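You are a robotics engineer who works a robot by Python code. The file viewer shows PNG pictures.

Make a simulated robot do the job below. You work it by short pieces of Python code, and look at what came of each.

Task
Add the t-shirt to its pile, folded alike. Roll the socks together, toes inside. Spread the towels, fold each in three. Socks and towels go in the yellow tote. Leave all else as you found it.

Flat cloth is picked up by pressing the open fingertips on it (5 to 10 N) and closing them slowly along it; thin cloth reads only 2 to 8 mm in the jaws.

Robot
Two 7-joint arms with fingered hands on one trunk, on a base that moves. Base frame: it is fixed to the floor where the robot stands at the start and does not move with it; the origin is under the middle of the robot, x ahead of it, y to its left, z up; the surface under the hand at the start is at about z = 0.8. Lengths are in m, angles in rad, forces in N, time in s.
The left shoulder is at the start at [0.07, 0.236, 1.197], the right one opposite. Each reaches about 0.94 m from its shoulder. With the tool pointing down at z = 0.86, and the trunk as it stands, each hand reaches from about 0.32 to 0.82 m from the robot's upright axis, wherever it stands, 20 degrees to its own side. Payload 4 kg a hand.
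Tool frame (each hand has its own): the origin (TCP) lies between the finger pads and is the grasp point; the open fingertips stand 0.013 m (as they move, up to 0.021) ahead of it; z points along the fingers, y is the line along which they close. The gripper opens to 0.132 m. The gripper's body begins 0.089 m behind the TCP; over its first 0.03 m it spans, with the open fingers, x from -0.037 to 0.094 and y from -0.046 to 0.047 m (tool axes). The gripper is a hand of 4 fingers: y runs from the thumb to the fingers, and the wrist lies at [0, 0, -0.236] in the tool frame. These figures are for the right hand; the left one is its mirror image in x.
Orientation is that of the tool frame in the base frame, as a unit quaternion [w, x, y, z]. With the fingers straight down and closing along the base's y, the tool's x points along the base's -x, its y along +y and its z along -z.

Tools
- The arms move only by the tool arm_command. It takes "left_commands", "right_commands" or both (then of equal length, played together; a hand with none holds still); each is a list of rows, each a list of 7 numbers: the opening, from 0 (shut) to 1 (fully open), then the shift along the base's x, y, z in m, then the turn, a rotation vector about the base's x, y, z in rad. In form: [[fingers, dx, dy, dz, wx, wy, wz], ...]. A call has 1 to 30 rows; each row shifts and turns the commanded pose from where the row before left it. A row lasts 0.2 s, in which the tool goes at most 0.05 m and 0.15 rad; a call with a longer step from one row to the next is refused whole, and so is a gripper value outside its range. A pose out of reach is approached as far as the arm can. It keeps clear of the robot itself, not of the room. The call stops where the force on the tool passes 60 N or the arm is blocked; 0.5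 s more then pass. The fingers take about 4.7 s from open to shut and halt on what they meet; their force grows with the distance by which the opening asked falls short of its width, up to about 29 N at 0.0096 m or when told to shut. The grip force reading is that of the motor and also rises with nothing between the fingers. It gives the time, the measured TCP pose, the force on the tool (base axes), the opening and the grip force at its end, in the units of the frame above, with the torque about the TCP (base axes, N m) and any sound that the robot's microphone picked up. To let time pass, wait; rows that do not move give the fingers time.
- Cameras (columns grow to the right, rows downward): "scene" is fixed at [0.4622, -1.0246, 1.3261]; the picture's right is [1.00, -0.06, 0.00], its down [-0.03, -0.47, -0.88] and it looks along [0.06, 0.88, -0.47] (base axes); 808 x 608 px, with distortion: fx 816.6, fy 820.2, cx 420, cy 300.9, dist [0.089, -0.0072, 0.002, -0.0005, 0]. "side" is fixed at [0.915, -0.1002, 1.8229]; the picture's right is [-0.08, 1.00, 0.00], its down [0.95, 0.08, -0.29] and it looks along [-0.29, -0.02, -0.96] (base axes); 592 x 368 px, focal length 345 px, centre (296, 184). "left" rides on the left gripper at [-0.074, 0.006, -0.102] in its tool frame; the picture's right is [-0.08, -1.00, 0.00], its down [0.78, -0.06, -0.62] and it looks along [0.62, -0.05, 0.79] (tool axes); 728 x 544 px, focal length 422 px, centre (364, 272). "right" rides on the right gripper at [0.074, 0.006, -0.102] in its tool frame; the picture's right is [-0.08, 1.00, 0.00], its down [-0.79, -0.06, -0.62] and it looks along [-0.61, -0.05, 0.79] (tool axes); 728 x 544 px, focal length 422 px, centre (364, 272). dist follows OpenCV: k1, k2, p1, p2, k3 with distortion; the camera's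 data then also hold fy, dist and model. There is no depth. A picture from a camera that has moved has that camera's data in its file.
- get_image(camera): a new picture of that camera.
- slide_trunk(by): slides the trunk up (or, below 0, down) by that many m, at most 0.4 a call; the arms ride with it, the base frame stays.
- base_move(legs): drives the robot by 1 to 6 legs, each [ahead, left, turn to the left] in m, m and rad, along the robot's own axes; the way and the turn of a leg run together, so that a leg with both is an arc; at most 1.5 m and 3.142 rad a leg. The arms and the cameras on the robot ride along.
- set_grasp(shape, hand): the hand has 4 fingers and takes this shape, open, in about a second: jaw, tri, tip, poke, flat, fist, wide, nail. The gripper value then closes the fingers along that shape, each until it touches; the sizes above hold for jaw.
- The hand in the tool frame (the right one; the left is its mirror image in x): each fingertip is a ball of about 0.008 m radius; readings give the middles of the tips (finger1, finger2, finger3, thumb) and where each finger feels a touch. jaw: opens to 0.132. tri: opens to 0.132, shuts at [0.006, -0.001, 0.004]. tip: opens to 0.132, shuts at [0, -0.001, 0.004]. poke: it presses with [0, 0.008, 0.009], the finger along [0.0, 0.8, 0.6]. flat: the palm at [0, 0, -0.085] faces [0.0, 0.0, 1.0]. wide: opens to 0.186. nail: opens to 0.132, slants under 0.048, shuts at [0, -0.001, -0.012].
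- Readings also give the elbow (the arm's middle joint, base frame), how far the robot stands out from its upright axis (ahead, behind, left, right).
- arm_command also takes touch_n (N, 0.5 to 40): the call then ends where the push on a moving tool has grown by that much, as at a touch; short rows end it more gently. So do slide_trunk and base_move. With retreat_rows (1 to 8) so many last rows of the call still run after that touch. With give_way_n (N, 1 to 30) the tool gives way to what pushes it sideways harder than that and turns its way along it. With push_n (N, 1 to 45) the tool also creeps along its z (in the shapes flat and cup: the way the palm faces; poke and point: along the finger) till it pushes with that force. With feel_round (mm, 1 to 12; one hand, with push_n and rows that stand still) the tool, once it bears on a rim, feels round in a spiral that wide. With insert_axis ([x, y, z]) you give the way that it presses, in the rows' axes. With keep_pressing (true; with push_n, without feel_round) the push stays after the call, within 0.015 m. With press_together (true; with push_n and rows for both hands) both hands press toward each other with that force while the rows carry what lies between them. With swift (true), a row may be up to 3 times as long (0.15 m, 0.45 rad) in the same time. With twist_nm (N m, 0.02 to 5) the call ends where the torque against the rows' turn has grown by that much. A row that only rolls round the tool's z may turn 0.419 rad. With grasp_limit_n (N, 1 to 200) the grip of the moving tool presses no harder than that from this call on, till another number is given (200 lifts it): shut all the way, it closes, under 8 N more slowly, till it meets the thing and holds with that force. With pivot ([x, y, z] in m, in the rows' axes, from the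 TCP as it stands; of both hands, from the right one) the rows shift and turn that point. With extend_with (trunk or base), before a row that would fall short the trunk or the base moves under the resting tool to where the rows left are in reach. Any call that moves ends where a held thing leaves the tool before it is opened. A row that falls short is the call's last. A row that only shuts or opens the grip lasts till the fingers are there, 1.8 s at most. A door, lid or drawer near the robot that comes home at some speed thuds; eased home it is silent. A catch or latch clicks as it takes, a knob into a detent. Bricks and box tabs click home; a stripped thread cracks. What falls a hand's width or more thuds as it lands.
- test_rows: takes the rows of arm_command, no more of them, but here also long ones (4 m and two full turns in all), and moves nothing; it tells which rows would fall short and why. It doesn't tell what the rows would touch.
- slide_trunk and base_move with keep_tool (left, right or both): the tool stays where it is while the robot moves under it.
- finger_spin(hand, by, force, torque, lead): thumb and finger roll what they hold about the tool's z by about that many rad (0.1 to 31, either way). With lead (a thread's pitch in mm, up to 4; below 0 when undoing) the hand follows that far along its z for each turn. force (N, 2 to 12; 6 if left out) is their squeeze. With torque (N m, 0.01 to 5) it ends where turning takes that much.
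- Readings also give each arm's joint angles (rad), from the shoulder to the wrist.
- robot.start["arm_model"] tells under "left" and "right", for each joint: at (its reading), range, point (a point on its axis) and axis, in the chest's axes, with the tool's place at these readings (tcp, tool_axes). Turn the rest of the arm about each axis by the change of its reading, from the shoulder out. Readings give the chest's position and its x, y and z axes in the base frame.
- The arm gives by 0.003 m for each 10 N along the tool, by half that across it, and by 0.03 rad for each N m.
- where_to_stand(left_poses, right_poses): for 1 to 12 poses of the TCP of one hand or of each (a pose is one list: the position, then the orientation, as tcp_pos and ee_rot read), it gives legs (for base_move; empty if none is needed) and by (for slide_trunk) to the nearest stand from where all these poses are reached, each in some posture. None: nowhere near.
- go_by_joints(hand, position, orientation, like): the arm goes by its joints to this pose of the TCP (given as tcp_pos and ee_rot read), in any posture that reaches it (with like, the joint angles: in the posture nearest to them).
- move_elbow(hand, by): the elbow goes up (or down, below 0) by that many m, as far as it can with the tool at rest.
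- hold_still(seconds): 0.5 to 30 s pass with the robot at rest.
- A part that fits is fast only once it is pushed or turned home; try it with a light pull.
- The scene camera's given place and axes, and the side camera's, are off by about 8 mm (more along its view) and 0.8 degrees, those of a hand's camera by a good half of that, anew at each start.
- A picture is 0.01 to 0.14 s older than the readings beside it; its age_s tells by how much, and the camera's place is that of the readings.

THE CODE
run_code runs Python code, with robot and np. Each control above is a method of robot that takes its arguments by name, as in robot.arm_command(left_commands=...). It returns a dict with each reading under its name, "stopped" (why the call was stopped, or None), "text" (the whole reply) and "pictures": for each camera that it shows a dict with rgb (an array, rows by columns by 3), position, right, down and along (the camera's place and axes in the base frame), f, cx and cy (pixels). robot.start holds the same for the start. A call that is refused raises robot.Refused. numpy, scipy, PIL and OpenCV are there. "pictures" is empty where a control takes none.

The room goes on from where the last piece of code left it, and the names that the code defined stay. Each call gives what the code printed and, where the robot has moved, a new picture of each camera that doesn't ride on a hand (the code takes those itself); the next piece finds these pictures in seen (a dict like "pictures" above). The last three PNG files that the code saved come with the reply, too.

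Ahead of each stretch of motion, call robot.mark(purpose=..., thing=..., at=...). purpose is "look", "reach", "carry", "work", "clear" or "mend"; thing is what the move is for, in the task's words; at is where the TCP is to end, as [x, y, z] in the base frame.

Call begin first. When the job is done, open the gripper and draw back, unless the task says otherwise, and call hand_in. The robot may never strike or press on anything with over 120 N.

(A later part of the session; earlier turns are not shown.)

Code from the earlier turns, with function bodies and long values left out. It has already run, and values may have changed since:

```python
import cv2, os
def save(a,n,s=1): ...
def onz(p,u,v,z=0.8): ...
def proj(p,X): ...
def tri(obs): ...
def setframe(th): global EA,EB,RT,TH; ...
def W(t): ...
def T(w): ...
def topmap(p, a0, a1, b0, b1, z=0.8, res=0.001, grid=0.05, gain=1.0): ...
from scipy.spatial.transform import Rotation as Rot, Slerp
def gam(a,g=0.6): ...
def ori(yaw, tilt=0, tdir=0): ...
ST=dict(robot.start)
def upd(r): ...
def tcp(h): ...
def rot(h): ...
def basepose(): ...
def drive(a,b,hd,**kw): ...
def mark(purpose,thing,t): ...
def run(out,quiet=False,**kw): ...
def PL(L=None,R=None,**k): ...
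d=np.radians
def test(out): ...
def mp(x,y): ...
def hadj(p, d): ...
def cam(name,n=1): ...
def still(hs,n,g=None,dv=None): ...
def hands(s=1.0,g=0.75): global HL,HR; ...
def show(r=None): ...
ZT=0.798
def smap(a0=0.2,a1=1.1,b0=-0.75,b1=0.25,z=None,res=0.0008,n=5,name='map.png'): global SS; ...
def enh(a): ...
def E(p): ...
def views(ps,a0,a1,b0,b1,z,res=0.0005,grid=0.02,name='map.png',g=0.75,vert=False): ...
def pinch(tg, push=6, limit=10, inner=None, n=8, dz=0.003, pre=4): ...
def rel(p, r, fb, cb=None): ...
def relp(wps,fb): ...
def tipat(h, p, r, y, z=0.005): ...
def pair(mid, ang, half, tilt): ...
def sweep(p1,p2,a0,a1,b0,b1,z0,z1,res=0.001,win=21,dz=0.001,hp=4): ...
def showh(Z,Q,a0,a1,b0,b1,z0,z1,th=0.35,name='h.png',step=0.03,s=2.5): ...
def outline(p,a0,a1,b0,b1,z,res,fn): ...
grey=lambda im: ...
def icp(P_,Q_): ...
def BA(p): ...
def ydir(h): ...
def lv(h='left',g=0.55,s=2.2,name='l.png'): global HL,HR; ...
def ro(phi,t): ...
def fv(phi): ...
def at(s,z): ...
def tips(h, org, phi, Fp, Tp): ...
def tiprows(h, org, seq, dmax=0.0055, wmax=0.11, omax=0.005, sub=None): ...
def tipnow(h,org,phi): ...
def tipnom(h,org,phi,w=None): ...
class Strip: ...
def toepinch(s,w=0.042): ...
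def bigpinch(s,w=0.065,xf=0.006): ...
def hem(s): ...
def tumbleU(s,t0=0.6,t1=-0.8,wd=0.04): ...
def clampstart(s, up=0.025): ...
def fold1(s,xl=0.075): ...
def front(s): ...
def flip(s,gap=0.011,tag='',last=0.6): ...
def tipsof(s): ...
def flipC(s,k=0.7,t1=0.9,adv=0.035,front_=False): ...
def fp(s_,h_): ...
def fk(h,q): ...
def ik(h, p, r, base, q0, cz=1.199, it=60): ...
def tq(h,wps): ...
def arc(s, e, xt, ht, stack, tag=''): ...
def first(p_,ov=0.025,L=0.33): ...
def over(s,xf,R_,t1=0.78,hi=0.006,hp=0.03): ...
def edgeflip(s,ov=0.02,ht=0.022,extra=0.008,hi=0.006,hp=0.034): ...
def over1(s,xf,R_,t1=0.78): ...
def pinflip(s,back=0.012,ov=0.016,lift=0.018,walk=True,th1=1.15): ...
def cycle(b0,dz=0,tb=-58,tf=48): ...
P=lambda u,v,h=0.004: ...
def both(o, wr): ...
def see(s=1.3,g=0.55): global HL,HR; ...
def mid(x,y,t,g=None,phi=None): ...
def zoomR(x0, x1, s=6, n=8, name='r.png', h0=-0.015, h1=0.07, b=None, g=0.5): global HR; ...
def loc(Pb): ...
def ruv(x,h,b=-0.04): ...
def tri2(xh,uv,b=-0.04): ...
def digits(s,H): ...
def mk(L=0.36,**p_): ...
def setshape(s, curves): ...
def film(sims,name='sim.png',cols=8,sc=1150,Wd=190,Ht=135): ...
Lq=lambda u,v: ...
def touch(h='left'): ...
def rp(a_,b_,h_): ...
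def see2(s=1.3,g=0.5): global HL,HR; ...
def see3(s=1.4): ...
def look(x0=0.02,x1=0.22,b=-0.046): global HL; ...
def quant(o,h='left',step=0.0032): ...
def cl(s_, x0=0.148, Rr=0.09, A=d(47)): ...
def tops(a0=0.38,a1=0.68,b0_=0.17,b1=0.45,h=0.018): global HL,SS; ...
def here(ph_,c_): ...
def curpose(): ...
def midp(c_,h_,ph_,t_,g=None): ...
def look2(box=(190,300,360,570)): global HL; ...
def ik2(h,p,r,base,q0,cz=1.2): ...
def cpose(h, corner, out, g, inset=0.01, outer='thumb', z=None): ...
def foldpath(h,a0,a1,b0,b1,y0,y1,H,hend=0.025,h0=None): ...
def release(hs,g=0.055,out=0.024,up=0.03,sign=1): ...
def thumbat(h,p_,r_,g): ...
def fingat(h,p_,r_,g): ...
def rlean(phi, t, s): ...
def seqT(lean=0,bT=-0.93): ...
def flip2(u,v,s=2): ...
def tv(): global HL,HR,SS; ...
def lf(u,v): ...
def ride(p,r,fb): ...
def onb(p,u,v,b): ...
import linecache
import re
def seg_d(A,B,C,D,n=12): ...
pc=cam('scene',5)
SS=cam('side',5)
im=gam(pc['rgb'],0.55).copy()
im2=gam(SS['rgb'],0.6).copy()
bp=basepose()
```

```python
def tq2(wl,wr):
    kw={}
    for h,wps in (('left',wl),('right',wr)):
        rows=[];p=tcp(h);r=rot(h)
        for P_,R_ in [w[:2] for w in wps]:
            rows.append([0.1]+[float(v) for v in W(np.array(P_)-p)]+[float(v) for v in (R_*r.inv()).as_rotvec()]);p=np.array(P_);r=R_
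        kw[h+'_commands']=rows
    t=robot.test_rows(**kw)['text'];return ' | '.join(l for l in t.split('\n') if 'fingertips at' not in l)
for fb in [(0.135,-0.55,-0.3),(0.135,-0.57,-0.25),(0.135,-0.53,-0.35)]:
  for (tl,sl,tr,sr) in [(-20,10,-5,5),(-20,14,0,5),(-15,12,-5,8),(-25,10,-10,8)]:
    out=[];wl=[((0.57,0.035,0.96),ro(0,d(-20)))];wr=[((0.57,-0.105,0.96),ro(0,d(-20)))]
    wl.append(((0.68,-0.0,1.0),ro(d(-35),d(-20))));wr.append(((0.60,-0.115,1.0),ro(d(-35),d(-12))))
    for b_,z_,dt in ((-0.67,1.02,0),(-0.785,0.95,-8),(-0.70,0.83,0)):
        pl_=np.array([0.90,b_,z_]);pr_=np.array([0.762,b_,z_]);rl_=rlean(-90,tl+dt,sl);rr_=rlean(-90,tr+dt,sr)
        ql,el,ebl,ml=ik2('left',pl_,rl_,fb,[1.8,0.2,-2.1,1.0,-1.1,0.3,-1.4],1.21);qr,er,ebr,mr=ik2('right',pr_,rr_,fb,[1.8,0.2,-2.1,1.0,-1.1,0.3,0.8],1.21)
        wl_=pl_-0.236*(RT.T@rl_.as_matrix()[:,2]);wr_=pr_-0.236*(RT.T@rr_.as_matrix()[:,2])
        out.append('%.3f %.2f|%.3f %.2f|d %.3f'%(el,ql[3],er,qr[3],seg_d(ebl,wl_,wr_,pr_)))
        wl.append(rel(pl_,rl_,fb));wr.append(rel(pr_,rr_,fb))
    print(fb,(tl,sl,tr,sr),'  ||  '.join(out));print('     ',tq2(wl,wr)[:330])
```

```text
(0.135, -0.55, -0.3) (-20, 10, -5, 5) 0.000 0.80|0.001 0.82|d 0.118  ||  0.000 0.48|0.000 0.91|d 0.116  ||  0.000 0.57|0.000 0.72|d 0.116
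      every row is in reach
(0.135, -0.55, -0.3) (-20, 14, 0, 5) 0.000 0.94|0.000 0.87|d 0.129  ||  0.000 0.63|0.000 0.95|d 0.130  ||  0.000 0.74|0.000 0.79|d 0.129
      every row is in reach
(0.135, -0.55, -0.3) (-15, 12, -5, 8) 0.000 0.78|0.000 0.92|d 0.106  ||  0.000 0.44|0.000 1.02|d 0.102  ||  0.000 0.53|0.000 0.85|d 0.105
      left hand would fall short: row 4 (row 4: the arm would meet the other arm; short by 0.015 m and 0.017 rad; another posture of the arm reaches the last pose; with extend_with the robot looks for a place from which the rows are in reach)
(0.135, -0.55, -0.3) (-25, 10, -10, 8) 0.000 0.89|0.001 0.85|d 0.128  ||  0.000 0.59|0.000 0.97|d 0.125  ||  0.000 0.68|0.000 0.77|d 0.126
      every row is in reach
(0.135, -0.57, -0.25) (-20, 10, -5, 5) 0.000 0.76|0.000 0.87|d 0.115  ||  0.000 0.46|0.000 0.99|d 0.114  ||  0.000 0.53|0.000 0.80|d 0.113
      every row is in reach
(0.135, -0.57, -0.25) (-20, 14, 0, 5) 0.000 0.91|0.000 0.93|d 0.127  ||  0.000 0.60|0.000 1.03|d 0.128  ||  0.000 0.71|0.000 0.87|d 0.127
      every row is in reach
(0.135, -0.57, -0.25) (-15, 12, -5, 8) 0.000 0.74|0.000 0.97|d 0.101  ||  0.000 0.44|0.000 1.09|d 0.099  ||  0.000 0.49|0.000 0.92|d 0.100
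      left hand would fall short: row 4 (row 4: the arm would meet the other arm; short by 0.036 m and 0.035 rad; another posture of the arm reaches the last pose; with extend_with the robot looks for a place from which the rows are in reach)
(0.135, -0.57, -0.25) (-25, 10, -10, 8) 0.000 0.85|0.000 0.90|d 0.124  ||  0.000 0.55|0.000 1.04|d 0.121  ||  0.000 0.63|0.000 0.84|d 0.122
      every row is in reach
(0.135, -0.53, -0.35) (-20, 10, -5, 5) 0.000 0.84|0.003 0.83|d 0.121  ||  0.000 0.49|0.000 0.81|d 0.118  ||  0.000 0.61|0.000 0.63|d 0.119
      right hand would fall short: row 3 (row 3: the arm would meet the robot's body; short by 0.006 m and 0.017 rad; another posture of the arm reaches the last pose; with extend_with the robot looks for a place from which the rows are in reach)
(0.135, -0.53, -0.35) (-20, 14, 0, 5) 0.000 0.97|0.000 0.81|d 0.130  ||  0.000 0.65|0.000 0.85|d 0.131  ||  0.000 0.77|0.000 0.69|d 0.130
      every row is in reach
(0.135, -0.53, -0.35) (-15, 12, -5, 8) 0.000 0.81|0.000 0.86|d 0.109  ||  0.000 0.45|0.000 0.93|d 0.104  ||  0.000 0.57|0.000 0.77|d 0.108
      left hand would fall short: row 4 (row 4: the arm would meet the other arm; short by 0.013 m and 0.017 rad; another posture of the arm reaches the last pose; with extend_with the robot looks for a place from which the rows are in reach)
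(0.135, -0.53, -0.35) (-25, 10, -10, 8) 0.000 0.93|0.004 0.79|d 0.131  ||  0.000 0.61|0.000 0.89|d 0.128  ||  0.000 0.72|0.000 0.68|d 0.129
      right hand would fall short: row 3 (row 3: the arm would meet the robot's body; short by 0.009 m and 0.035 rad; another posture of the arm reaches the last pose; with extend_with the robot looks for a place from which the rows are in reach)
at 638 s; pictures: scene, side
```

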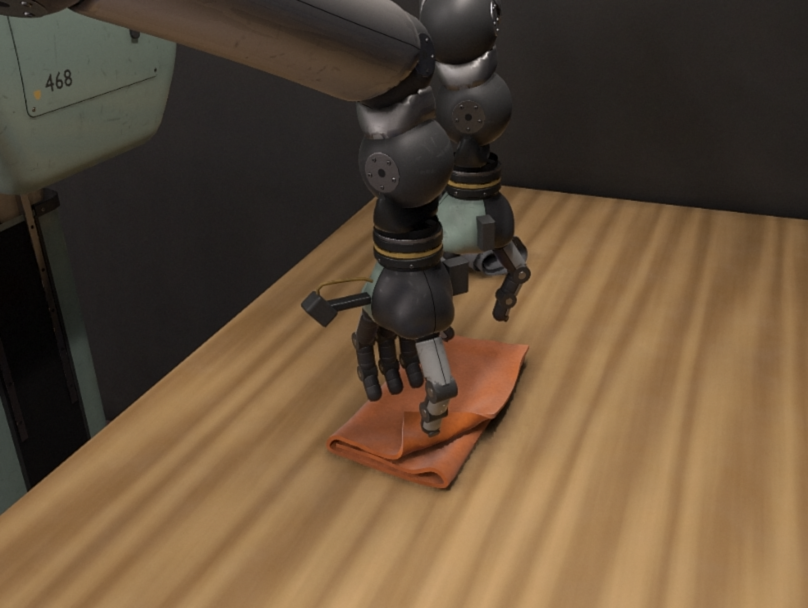

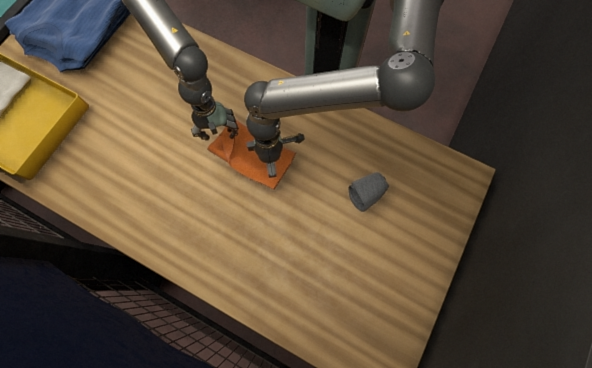

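```python
GB=0.06;rb=ro(d(-39),d(-14))
R=[(fingat('right',(0.556,-0.093,0.05),rb,GB),rb,GB),(fingat('right',(0.557,-0.094,0.0245),rb,GB),rb,GB),(fingat('right',(0.605,-0.130,0.025),rb,GB),rb,GB),(fingat('right',(0.655,-0.170,0.036),rb,GB),rb,GB)]
ph=d(-2);orgL=np.array([0.527,0.029])
P1L=tips('left',orgL,ph,(-0.016,0.045),(0.048,0.056))
L=[((0.59,0.052,0.876),ori(d(210)),P1L[2]),((0.577,0.06,0.874),ori(d(203),d(2),0),P1L[2]),((0.555,0.05,0.868),ori(d(190),d(6),0),P1L[2]),P1L]
o=PL(L=L,R=R,v=0.011,w=0.1,smooth=False)
mark('mend','orange towel',R[-1][0])
if test(o): run(o)
pc=cam('scene',5);save(gam(pc['rgb'][280:540,260:600],0.8),'sc.png',3.4)
hands(1.0,0.8)
```

```text
18 rows: every row is in reach
l p [0.5406 0.0292 0.8576] y [-0.99  0.03 -0.17] z [ 0.17 -0.01 -0.99] open 0.0468 grip 0.0 F [ 0.2 -0.7  0.3] q [ 1.91  0.33 -2.11  2.09 -1.06 -0.09  0.1 ] elb [0.48 0.28 1.31]
r p [ 0.684  -0.1929  0.8457] y [-0.75  0.61 -0.24] z [ 0.19 -0.15 -0.97] open 0.0593 grip 0.1 F [ 0.3 -0.5 -0.8] q [ 1.86  0.28 -2.21  1.59 -1.1   0.04  0.39] elb [ 0.49 -0.35  1.29]
t 642.3 base [ 0.0837 -0.0408 -0.003 ] chest z 1.2107 04:35
at 642 s; pictures: scene, side, sc.png, hands.png
```

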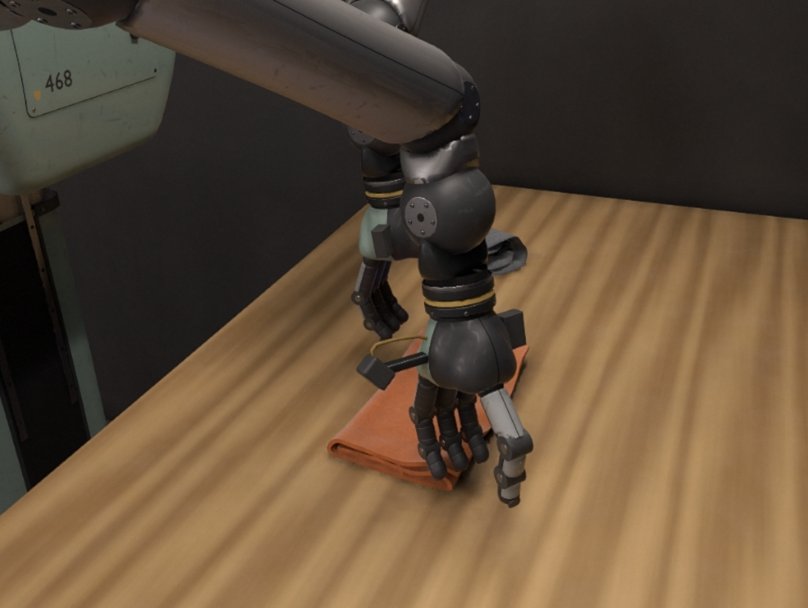

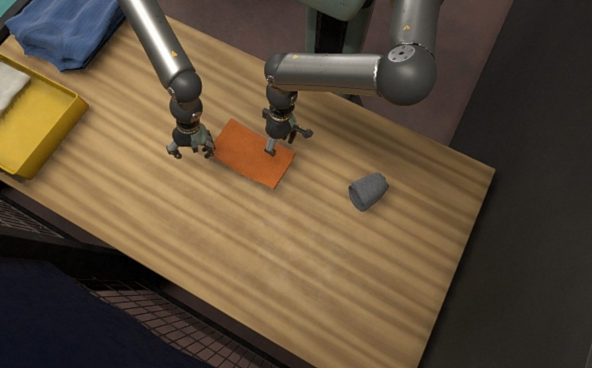

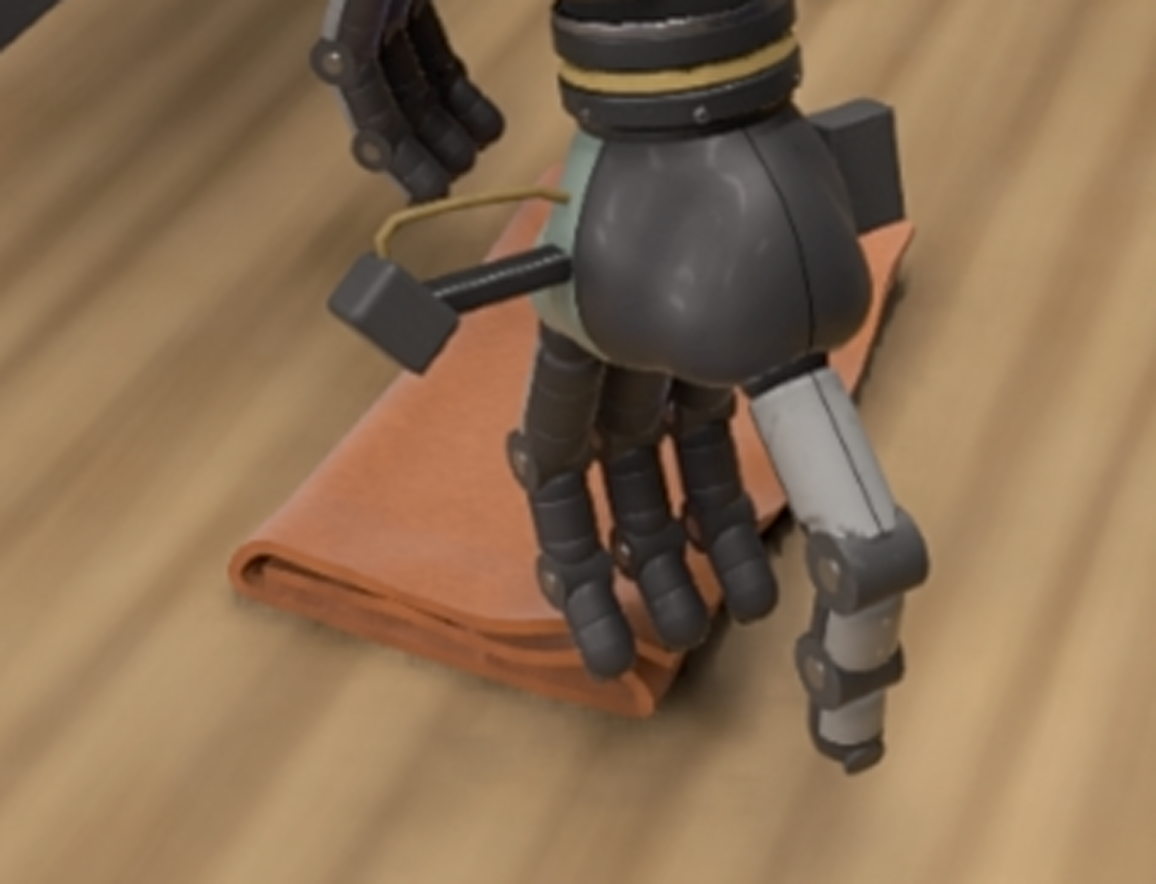

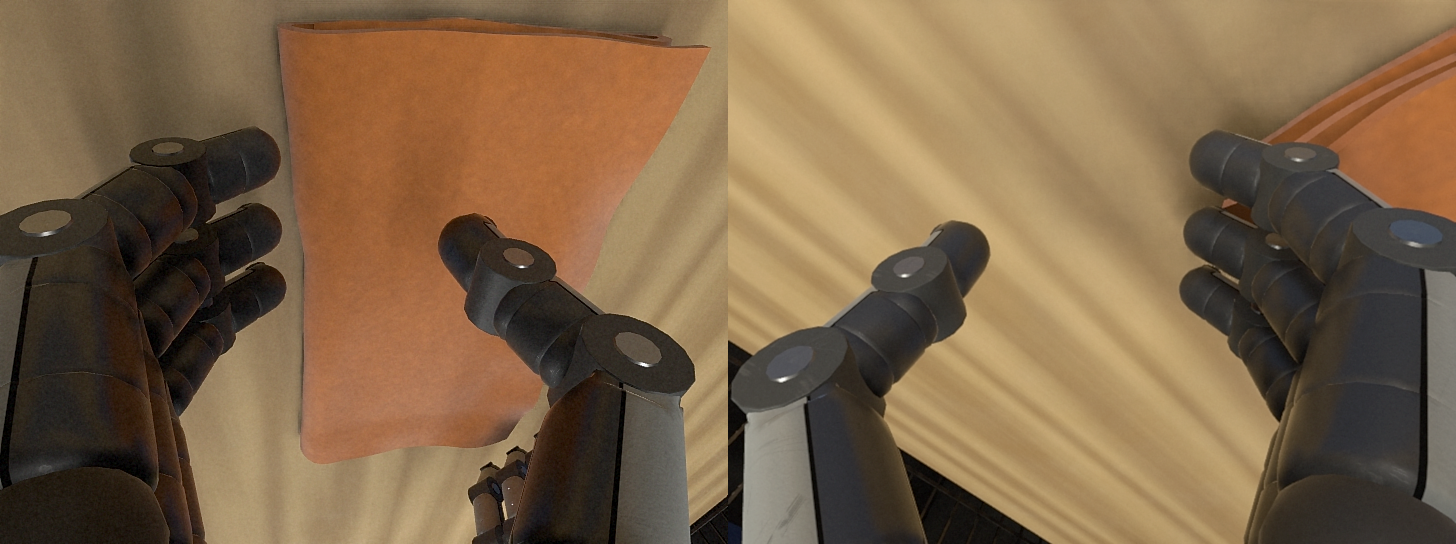

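```python
orgR=np.array([0.519,-0.111])
P1R=tips('right',orgR,ph,(-0.016,0.045),(0.048,0.056))
R=[(tcp('right')+[-0.004,0.003,0.024],None,P1R[2]),((0.61,-0.15,0.878),ori(d(160),d(6),0),P1R[2]),P1R]
o=PL(R=R,v=0.025,w=0.12)
mark('reach','orange towel',P1R[0])
if test(o): run(o)
HR=cam('right',4);HL=cam('left',4);pc=cam('scene',5);SS=cam('side',5)
save(np.hstack([gam(topmap(HL,0.48,0.69,-0.10,0.11,z=ZT+0.010,res=0.00033,grid=0.01),0.8),gam(topmap(HR,0.48,0.69,-0.20,0.01,z=ZT+0.010,res=0.00033,grid=0.01),0.8)]),'map.png')
save(gam(pc['rgb'][280:540,260:600],0.8),'sc.png',3.4)
```

```text
9 rows: every row is in reach
l p [0.5408 0.0288 0.8578] y [-0.99  0.03 -0.17] z [ 0.17 -0.   -0.99] open 0.0468 grip 0.1 F [ 0.2 -0.5  0.3] q [ 1.91  0.32 -2.11  2.09 -1.06 -0.09  0.1 ] elb [0.48 0.28 1.31]
r p [ 0.5325 -0.1114  0.8515] y [-0.98  0.04 -0.17] z [ 0.17 -0.01 -0.99] open 0.0468 grip 0.0 F [ 0.4 -0.4 -0.3] q [ 1.94  0.25 -2.16  2.09 -1.02 -0.09  0.22] elb [ 0.48 -0.34  1.32]
t 644.6 base [ 0.0837 -0.0408 -0.003 ] chest z 1.2112 04:35
at 645 s; pictures: scene, side, map.png, sc.png
```

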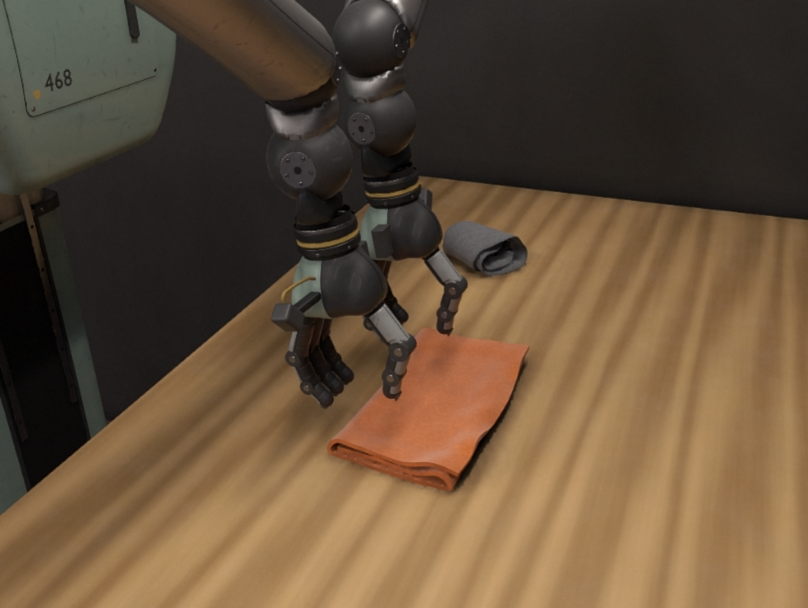

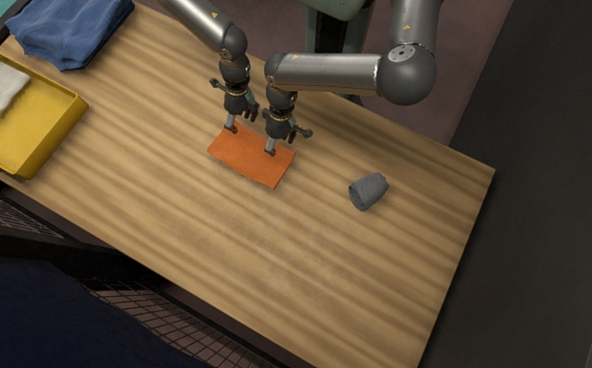

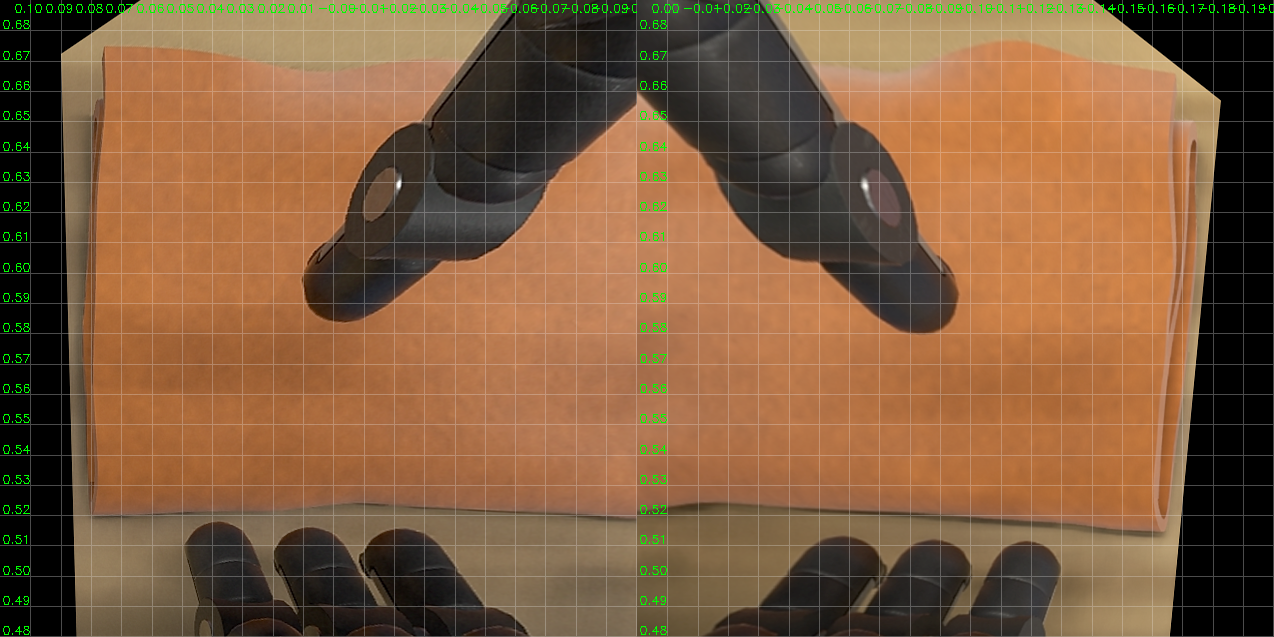

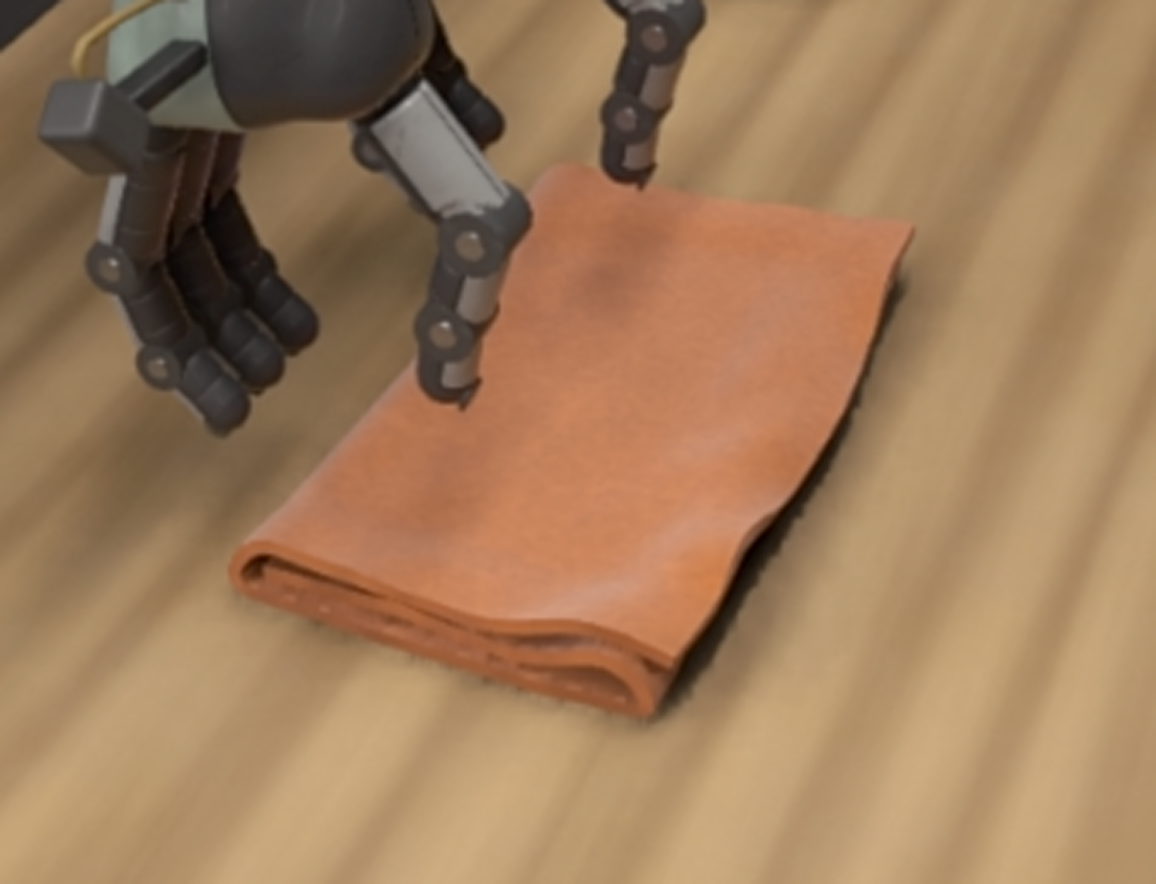

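```python
orgs={'left':np.array([0.522,0.029]),'right':np.array([0.518,-0.111])};o={}
for h in ('left','right'):
    cur=tipnom(h,np.r_[orgs[h],0],ph);z0=0.0085 if h=='left' else 0.0088
    seq=[(ph,cur[0],cur[1]),(ph,(-0.013,z0),(0.049,0.0195)),(ph,(0.008,z0),(0.049,0.0185)),(ph,(0.0245,0.0115),(0.049,0.0185))]
    o[h]=quant(tiprows(h,orgs[h],seq,dmax=0.008,omax=0.005),h)[h]
n=max(len(v) for v in o.values());print([len(v) for v in o.values()])
for h in o: o[h]=o[h]+[[o[h][-1][0],0,0,0,0,0,0]]*(n-len(o[h]))+[[0.,0,0,0,0,0,0]]*2
mark('reach','orange towel',tips('right',orgs['right'],*seq[-1])[0])
if test(o): run(o,grasp_limit_n=12)
print(ST['left_fingertips'],ST['right_fingertips'])
pc=cam('scene',5);save(gam(pc['rgb'][280:540,260:600],0.8),'sc.png',3.4)
hands(1.0,0.8)
```

```text
[14, 14]
16 rows: every row is in reach
l p [0.5555 0.027  0.8232] y [-0.96  0.04 -0.27] z [ 0.27 -0.01 -0.96] open 0.0125 grip 11.7 F [-0.5 -1.   2.3] q [ 1.84  0.28 -2.18  2.06 -1.02 -0.28  0.1 ] elb [0.49 0.26 1.29]
r p [ 0.552  -0.1115  0.8171] y [-0.96  0.03 -0.27] z [ 0.27 -0.01 -0.96] open 0.0133 grip 12.2 F [-0.5 -0.1  0.4] q [ 1.86  0.22 -2.22  2.05 -0.99 -0.27  0.21] elb [ 0.49 -0.33  1.29]
t 648.2 base [ 0.0837 -0.0408 -0.003 ] chest z 1.2111 04:35
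[[-0.0233, 0.0096, 0.0039], [-0.0003, 0.0171, 0.0048], [0.0222, 0.0112, 0.0043], [0.0008, -0.0089, 0.0012]] [[0.0237, 0.01, 0.0031], [-0.0001, 0.0152, 0.0052], [-0.0233, 0.0111, 0.0038], [-0.0002, -0.0101, 0.0018]]
at 648 s; pictures: scene, side, sc.png, hands.png
```

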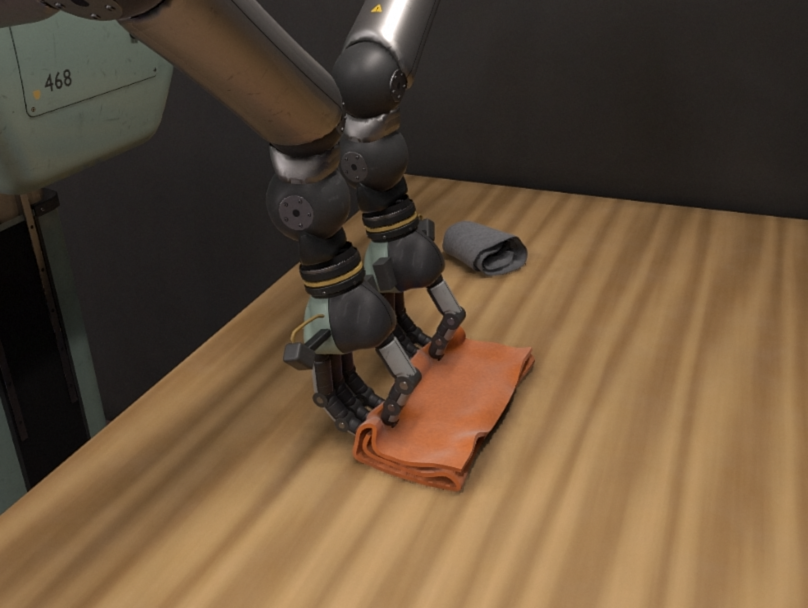

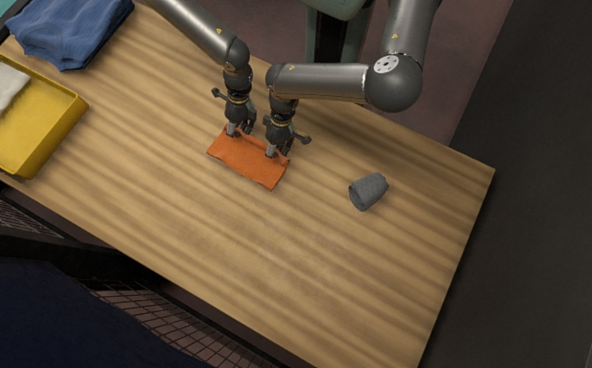

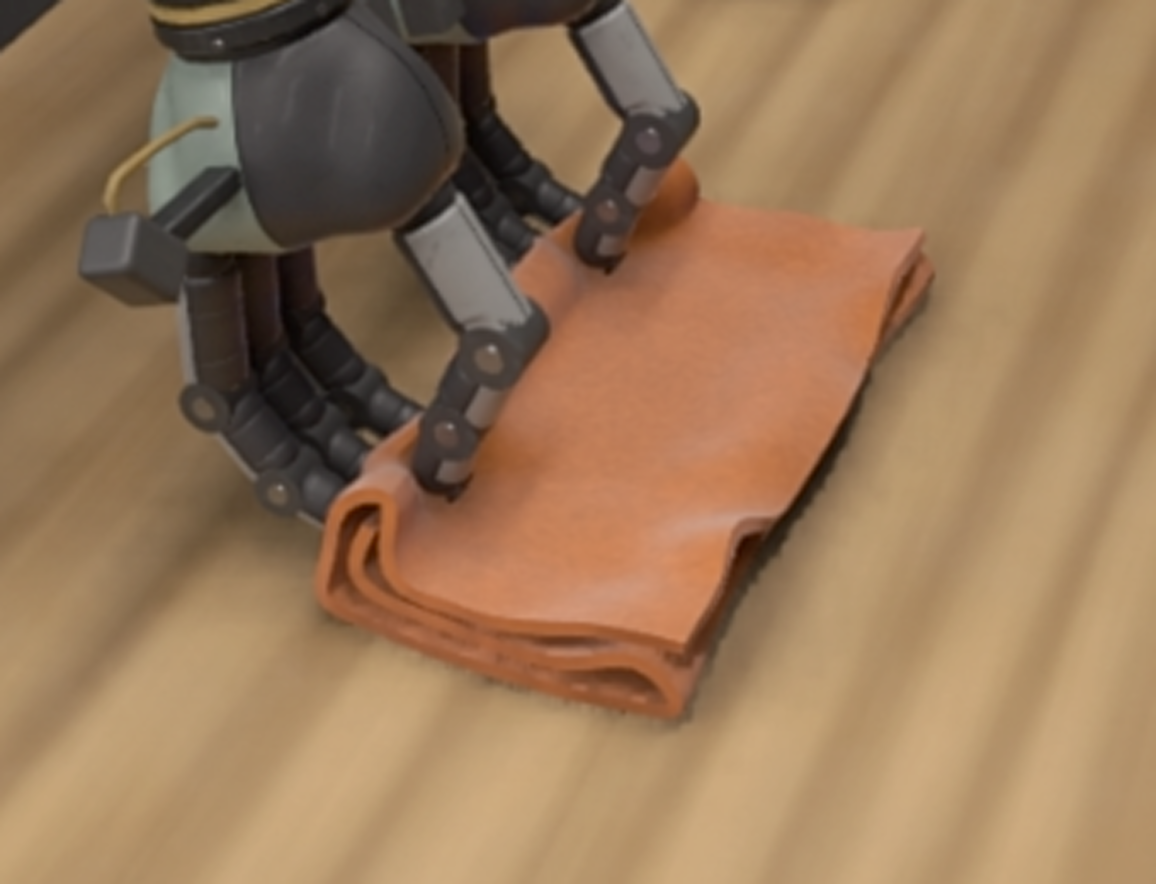

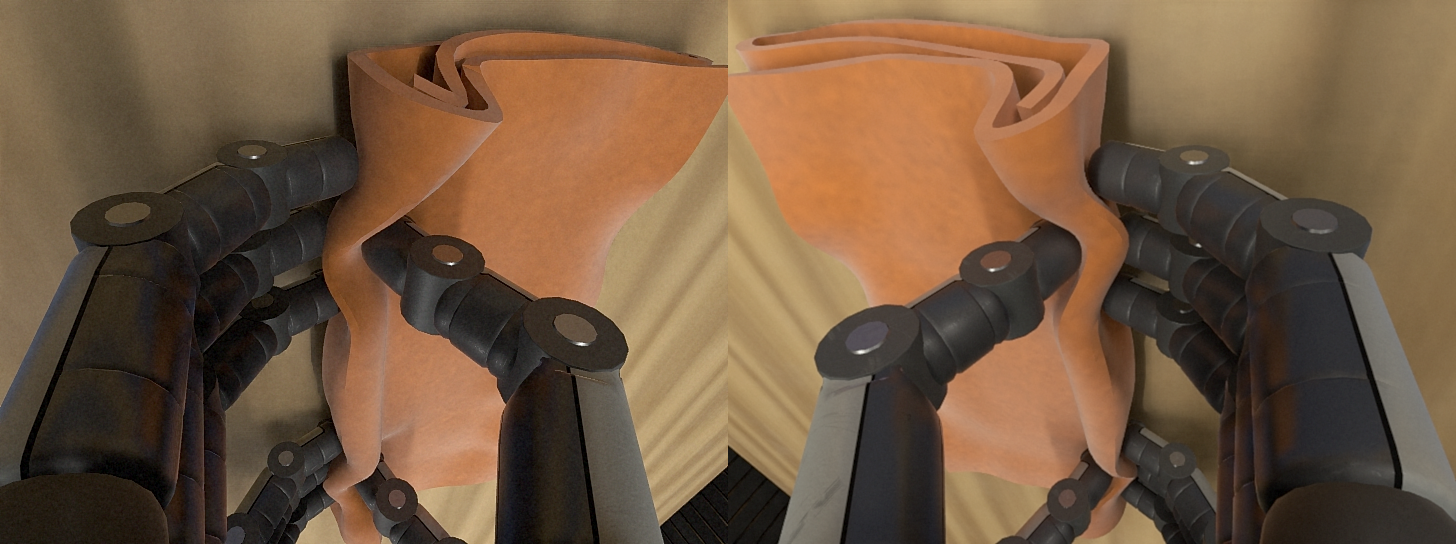

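```python
FT=(0.135,-0.57,-0.25)
pl,pr=tcp('left'),tcp('right')
eL=rel((0.905,-0.665,1.028),rlean(-90,-20,12),FT);eR=rel((0.768,-0.665,1.022),rlean(-90,-4,5),FT)
print(eL[0],eR[0])
m1=(eL[0]+eR[0])/2;v1=eL[0]-eR[0];an1=np.arctan2(v1[1],v1[0]);v0=pl-pr;an0=np.arctan2(v0[1],v0[0]);D=np.linalg.norm(v0[:2])
L=[(pl+[0.010,0,0.032],ro(ph,d(-18))),(pl+[0.045,0,0.085],ro(ph,d(-18))),(pl+[0.075,0,0.135],ro(ph,d(-17)))]
R=[(pr+[0.010,0,0.032],ro(ph,d(-18))),(pr+[0.045,0,0.085],ro(ph,d(-18))),(pr+[0.075,0,0.135],ro(ph,d(-15)))]
m0=(L[-1][0]+R[-1][0])/2;rl0,rr0=L[-1][1],R[-1][1]
for k in (0.25,0.5,0.75,1.0):
    an=an0+(an1-an0)*k;m=m0+(m1-m0)*k+[0,0,0.02*np.sin(np.pi*k)];u=fv(an)*(D-0.001)/2+[0,0,0.003]
    L.append((m+u,Slerp([0,1],Rot.concatenate([rl0,eL[1]]))(k)));R.append((m-u,Slerp([0,1],Rot.concatenate([rr0,eR[1]]))(k)))
o=PL(L=L,R=R,v=0.018,w=0.09)
mark('carry','orange towel',(0.835,-0.69,0.83))
if test(o):
    N=len(o['left']);n1=10
    r=run({h:o[h][:n1] for h in o},quiet=True)
    p1_=cam('scene',1)
    if not r.get('stopped'): r=run({h:o[h][n1:] for h in o})
    pc=cam('scene',3);save(gam(np.hstack([p1_['rgb'][100:560,300:700],pc['rgb'][100:560,408:808]]),0.8),'sc.png',1.8)
    hands(1.0,0.8)
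```

```text
[0.8536 0.0553 1.028 ] [0.7207 0.0219 1.022 ]
25 rows: every row is in reach
l p [0.854  0.0567 1.0287] y [-0.16  0.93 -0.34] z [ 0.27 -0.29 -0.92] open 0.0091 grip 12.5 F [-3.3 -1.7  0.1] q [ 1.99  0.22 -2.22  0.97 -0.84  0.63 -1.95] elb [0.48 0.24 1.33]
r p [0.7224 0.0228 1.0211] y [-0.24  0.97 -0.07] z [ 0.1  -0.05 -0.99] open 0.0073 grip 12.4 F [ 3.8  0.  -1. ] q [ 2.03 -0.31 -2.18  0.82 -1.31  0.7   0.86] elb [ 0.45 -0.15  1.34]
t 654.7 base [ 0.0837 -0.0408 -0.003 ] chest z 1.2116 04:36
at 655 s; pictures: scene, side, sc.png, hands.png
```

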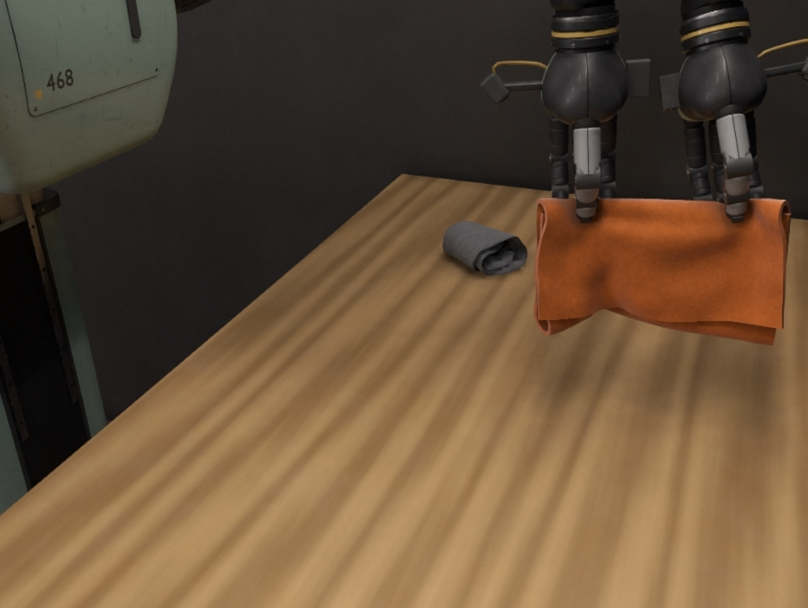

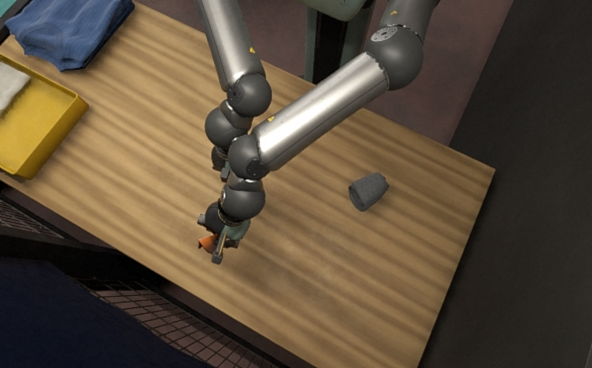

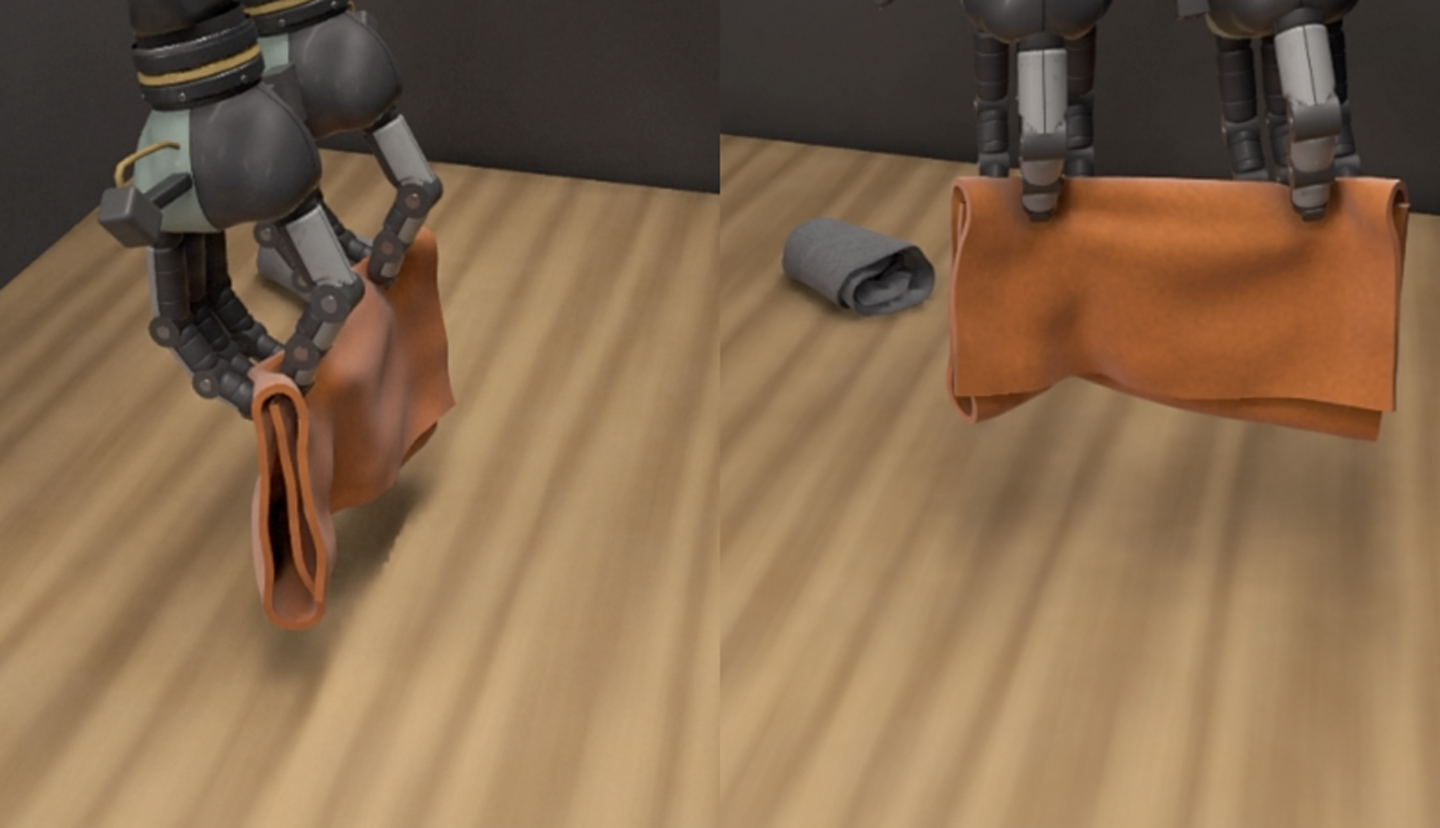

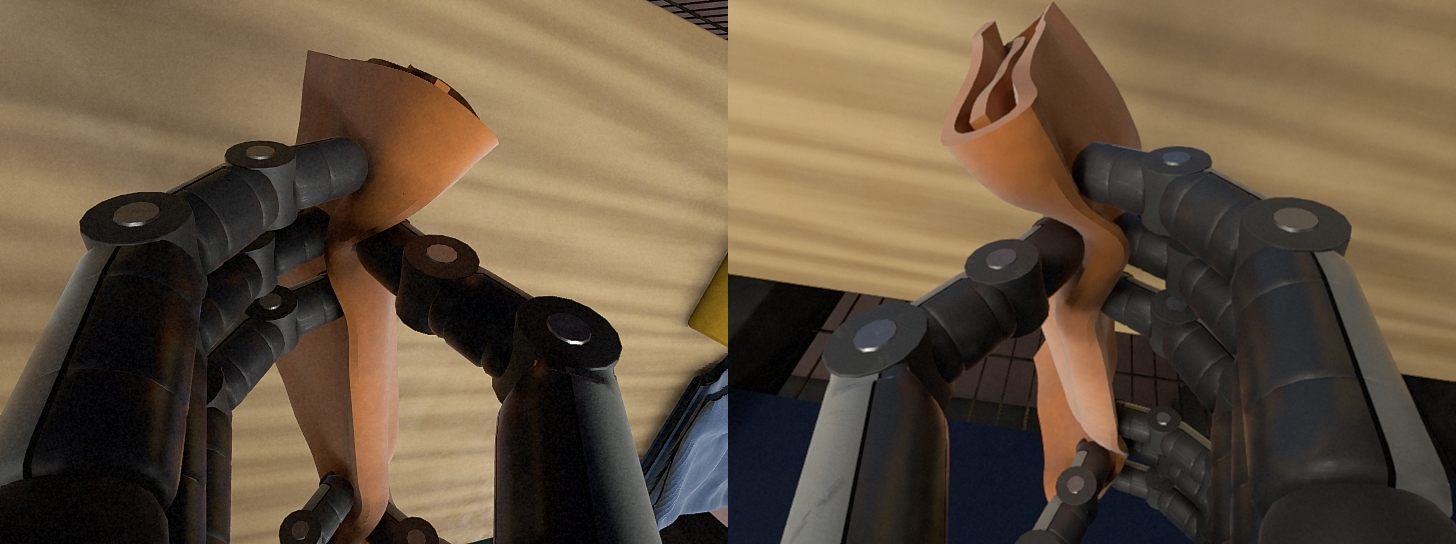

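```python
def onb(p,u,v,b):
    A=T(onz(p,u,v,0.8));B=T(onz(p,u,v,1.0));k=(b-A[1])/(B[1]-A[1]);return A+(B-A)*k
lo=[onb(pc,774,344,0.07),onb(pc,549,335,0.01)];print(lo)
if min(l[2] for l in lo)>0.885:
    mark('carry','orange towel',(0.835,-0.665,1.025))
    drive(*FT)
    tv()
```

```text
[array([0.9178, 0.07  , 0.8791]), array([0.6981, 0.01  , 0.8779])]
at 655 s; pictures: none, as the robot has not moved
```

```python
for obs in ([(pc,774,344),(HL,307,51)],[(pc,774,344),(HL,412,66)],[(pc,549,335),(HR,1053-728,3)],[(pc,549,335),(HR,993-728,22)],[(pc,789,203),(HL,498,142)],[(pc,539,203),(HR,945-728,138)]):
    X,e=tri(obs);print(T(X),e)
SS=cam('side',4);save(gam(SS['rgb'][130:290,160:290],0.7),'d.png',6);save(gam(pc['rgb'][170:370,510:808],0.7),'s.png',4)
```

```text
[0.9145 0.0512 0.8893] [array([-1.5, -0.2]), array([ 0.7, -2.7])]
[0.9145 0.0033 0.9158] [array([4.2, 0.3]), array([-2.4,  7.4])]
[ 0.6963 -0.007   0.8862] [array([-4.7,  0.5]), array([ 1.6, 12. ])]
[ 0.7031 -0.0325  0.9019] [array([-2.8,  0.4]), array([1.4, 6.9])]
[0.8971 0.0363 1.0431] [array([-3.4, -0.3]), array([  4.6, -11. ])]
[ 0.6847 -0.0132  1.0349] [array([ 2.3, -0.9]), array([ -3.1, -11.3])]
at 655 s; pictures: d.png, s.png
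```

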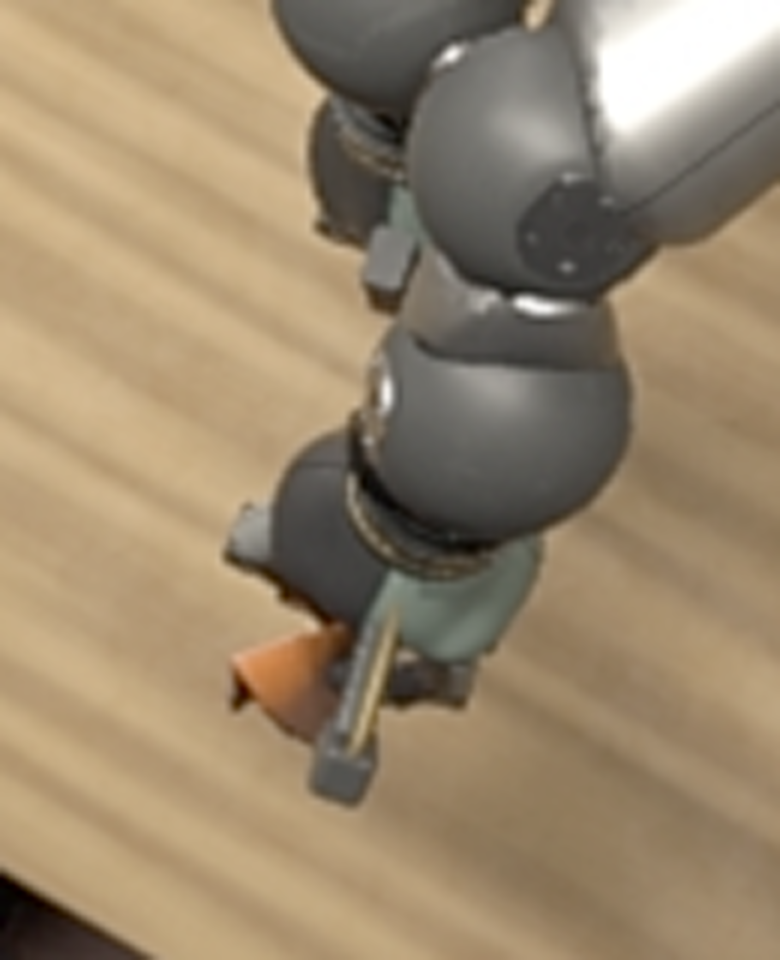

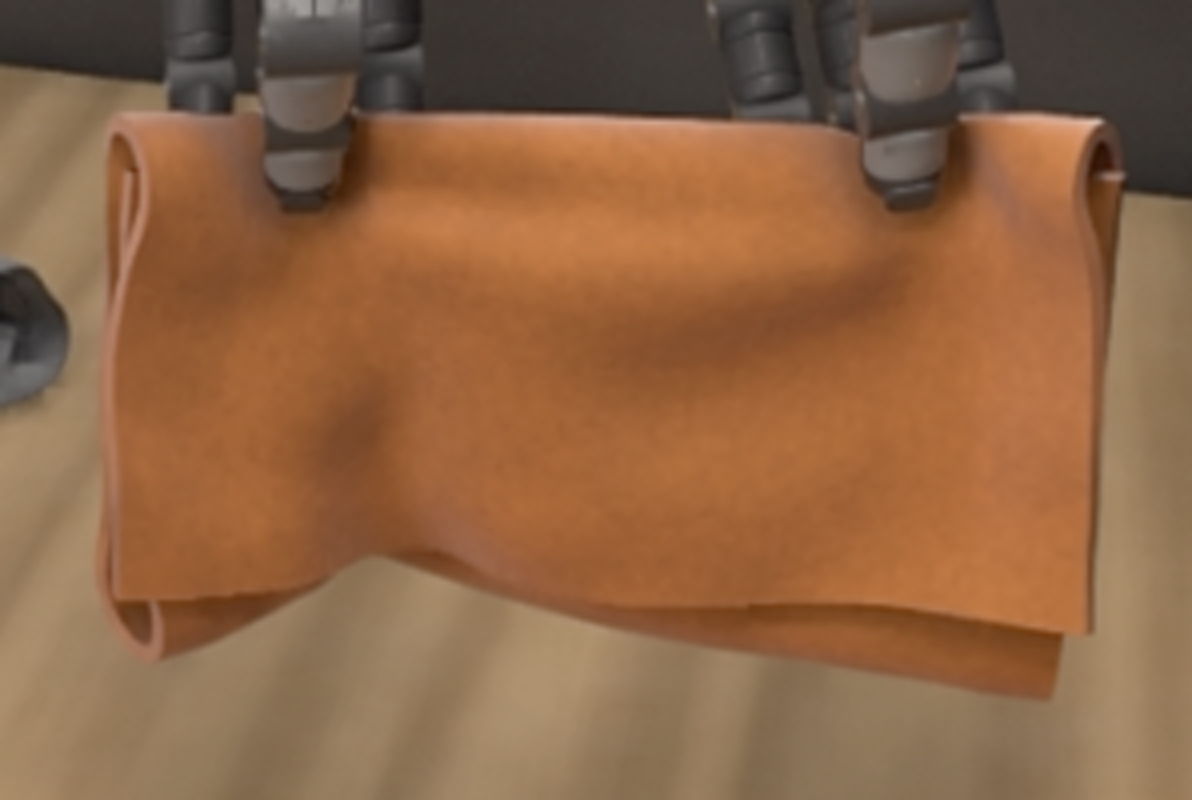

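```python
mark('carry','orange towel',(0.835,-0.665,1.025))
drive(*FT)
HR=cam('right',3);HL=cam('left',3);SS=cam('side',4)
save(gam(np.hstack([HL['rgb'],HR['rgb']]),0.8),'hands.png',1.0)
save(gam(topmap(SS,0.60,1.05,-1.05,-0.50,z=0.812,res=0.0006,grid=0.05),0.9),'map.png')
```

```text
l p [ 0.9078 -0.6638  1.0285] y [ 0.08  0.94 -0.34] z [ 0.19 -0.35 -0.92] open 0.0091 grip 12.3 F [-3.4 -0.9  0.2] q [ 1.98  0.22 -2.22  0.96 -0.84  0.63 -1.95] elb [ 0.59 -0.39  1.33]
r p [ 0.7721 -0.664   1.0217] y [ 0.01  1.   -0.07] z [ 0.09 -0.07 -0.99] open 0.0073 grip 12.0 F [ 3.2 -0.4 -0.7] q [ 2.03 -0.31 -2.18  0.82 -1.31  0.7   0.86] elb [ 0.47 -0.77  1.34]
t 658.2 base [ 0.1359 -0.574  -0.251 ] chest z 1.2115 04:37
at 660 s; pictures: scene, side, hands.png, map.png
```

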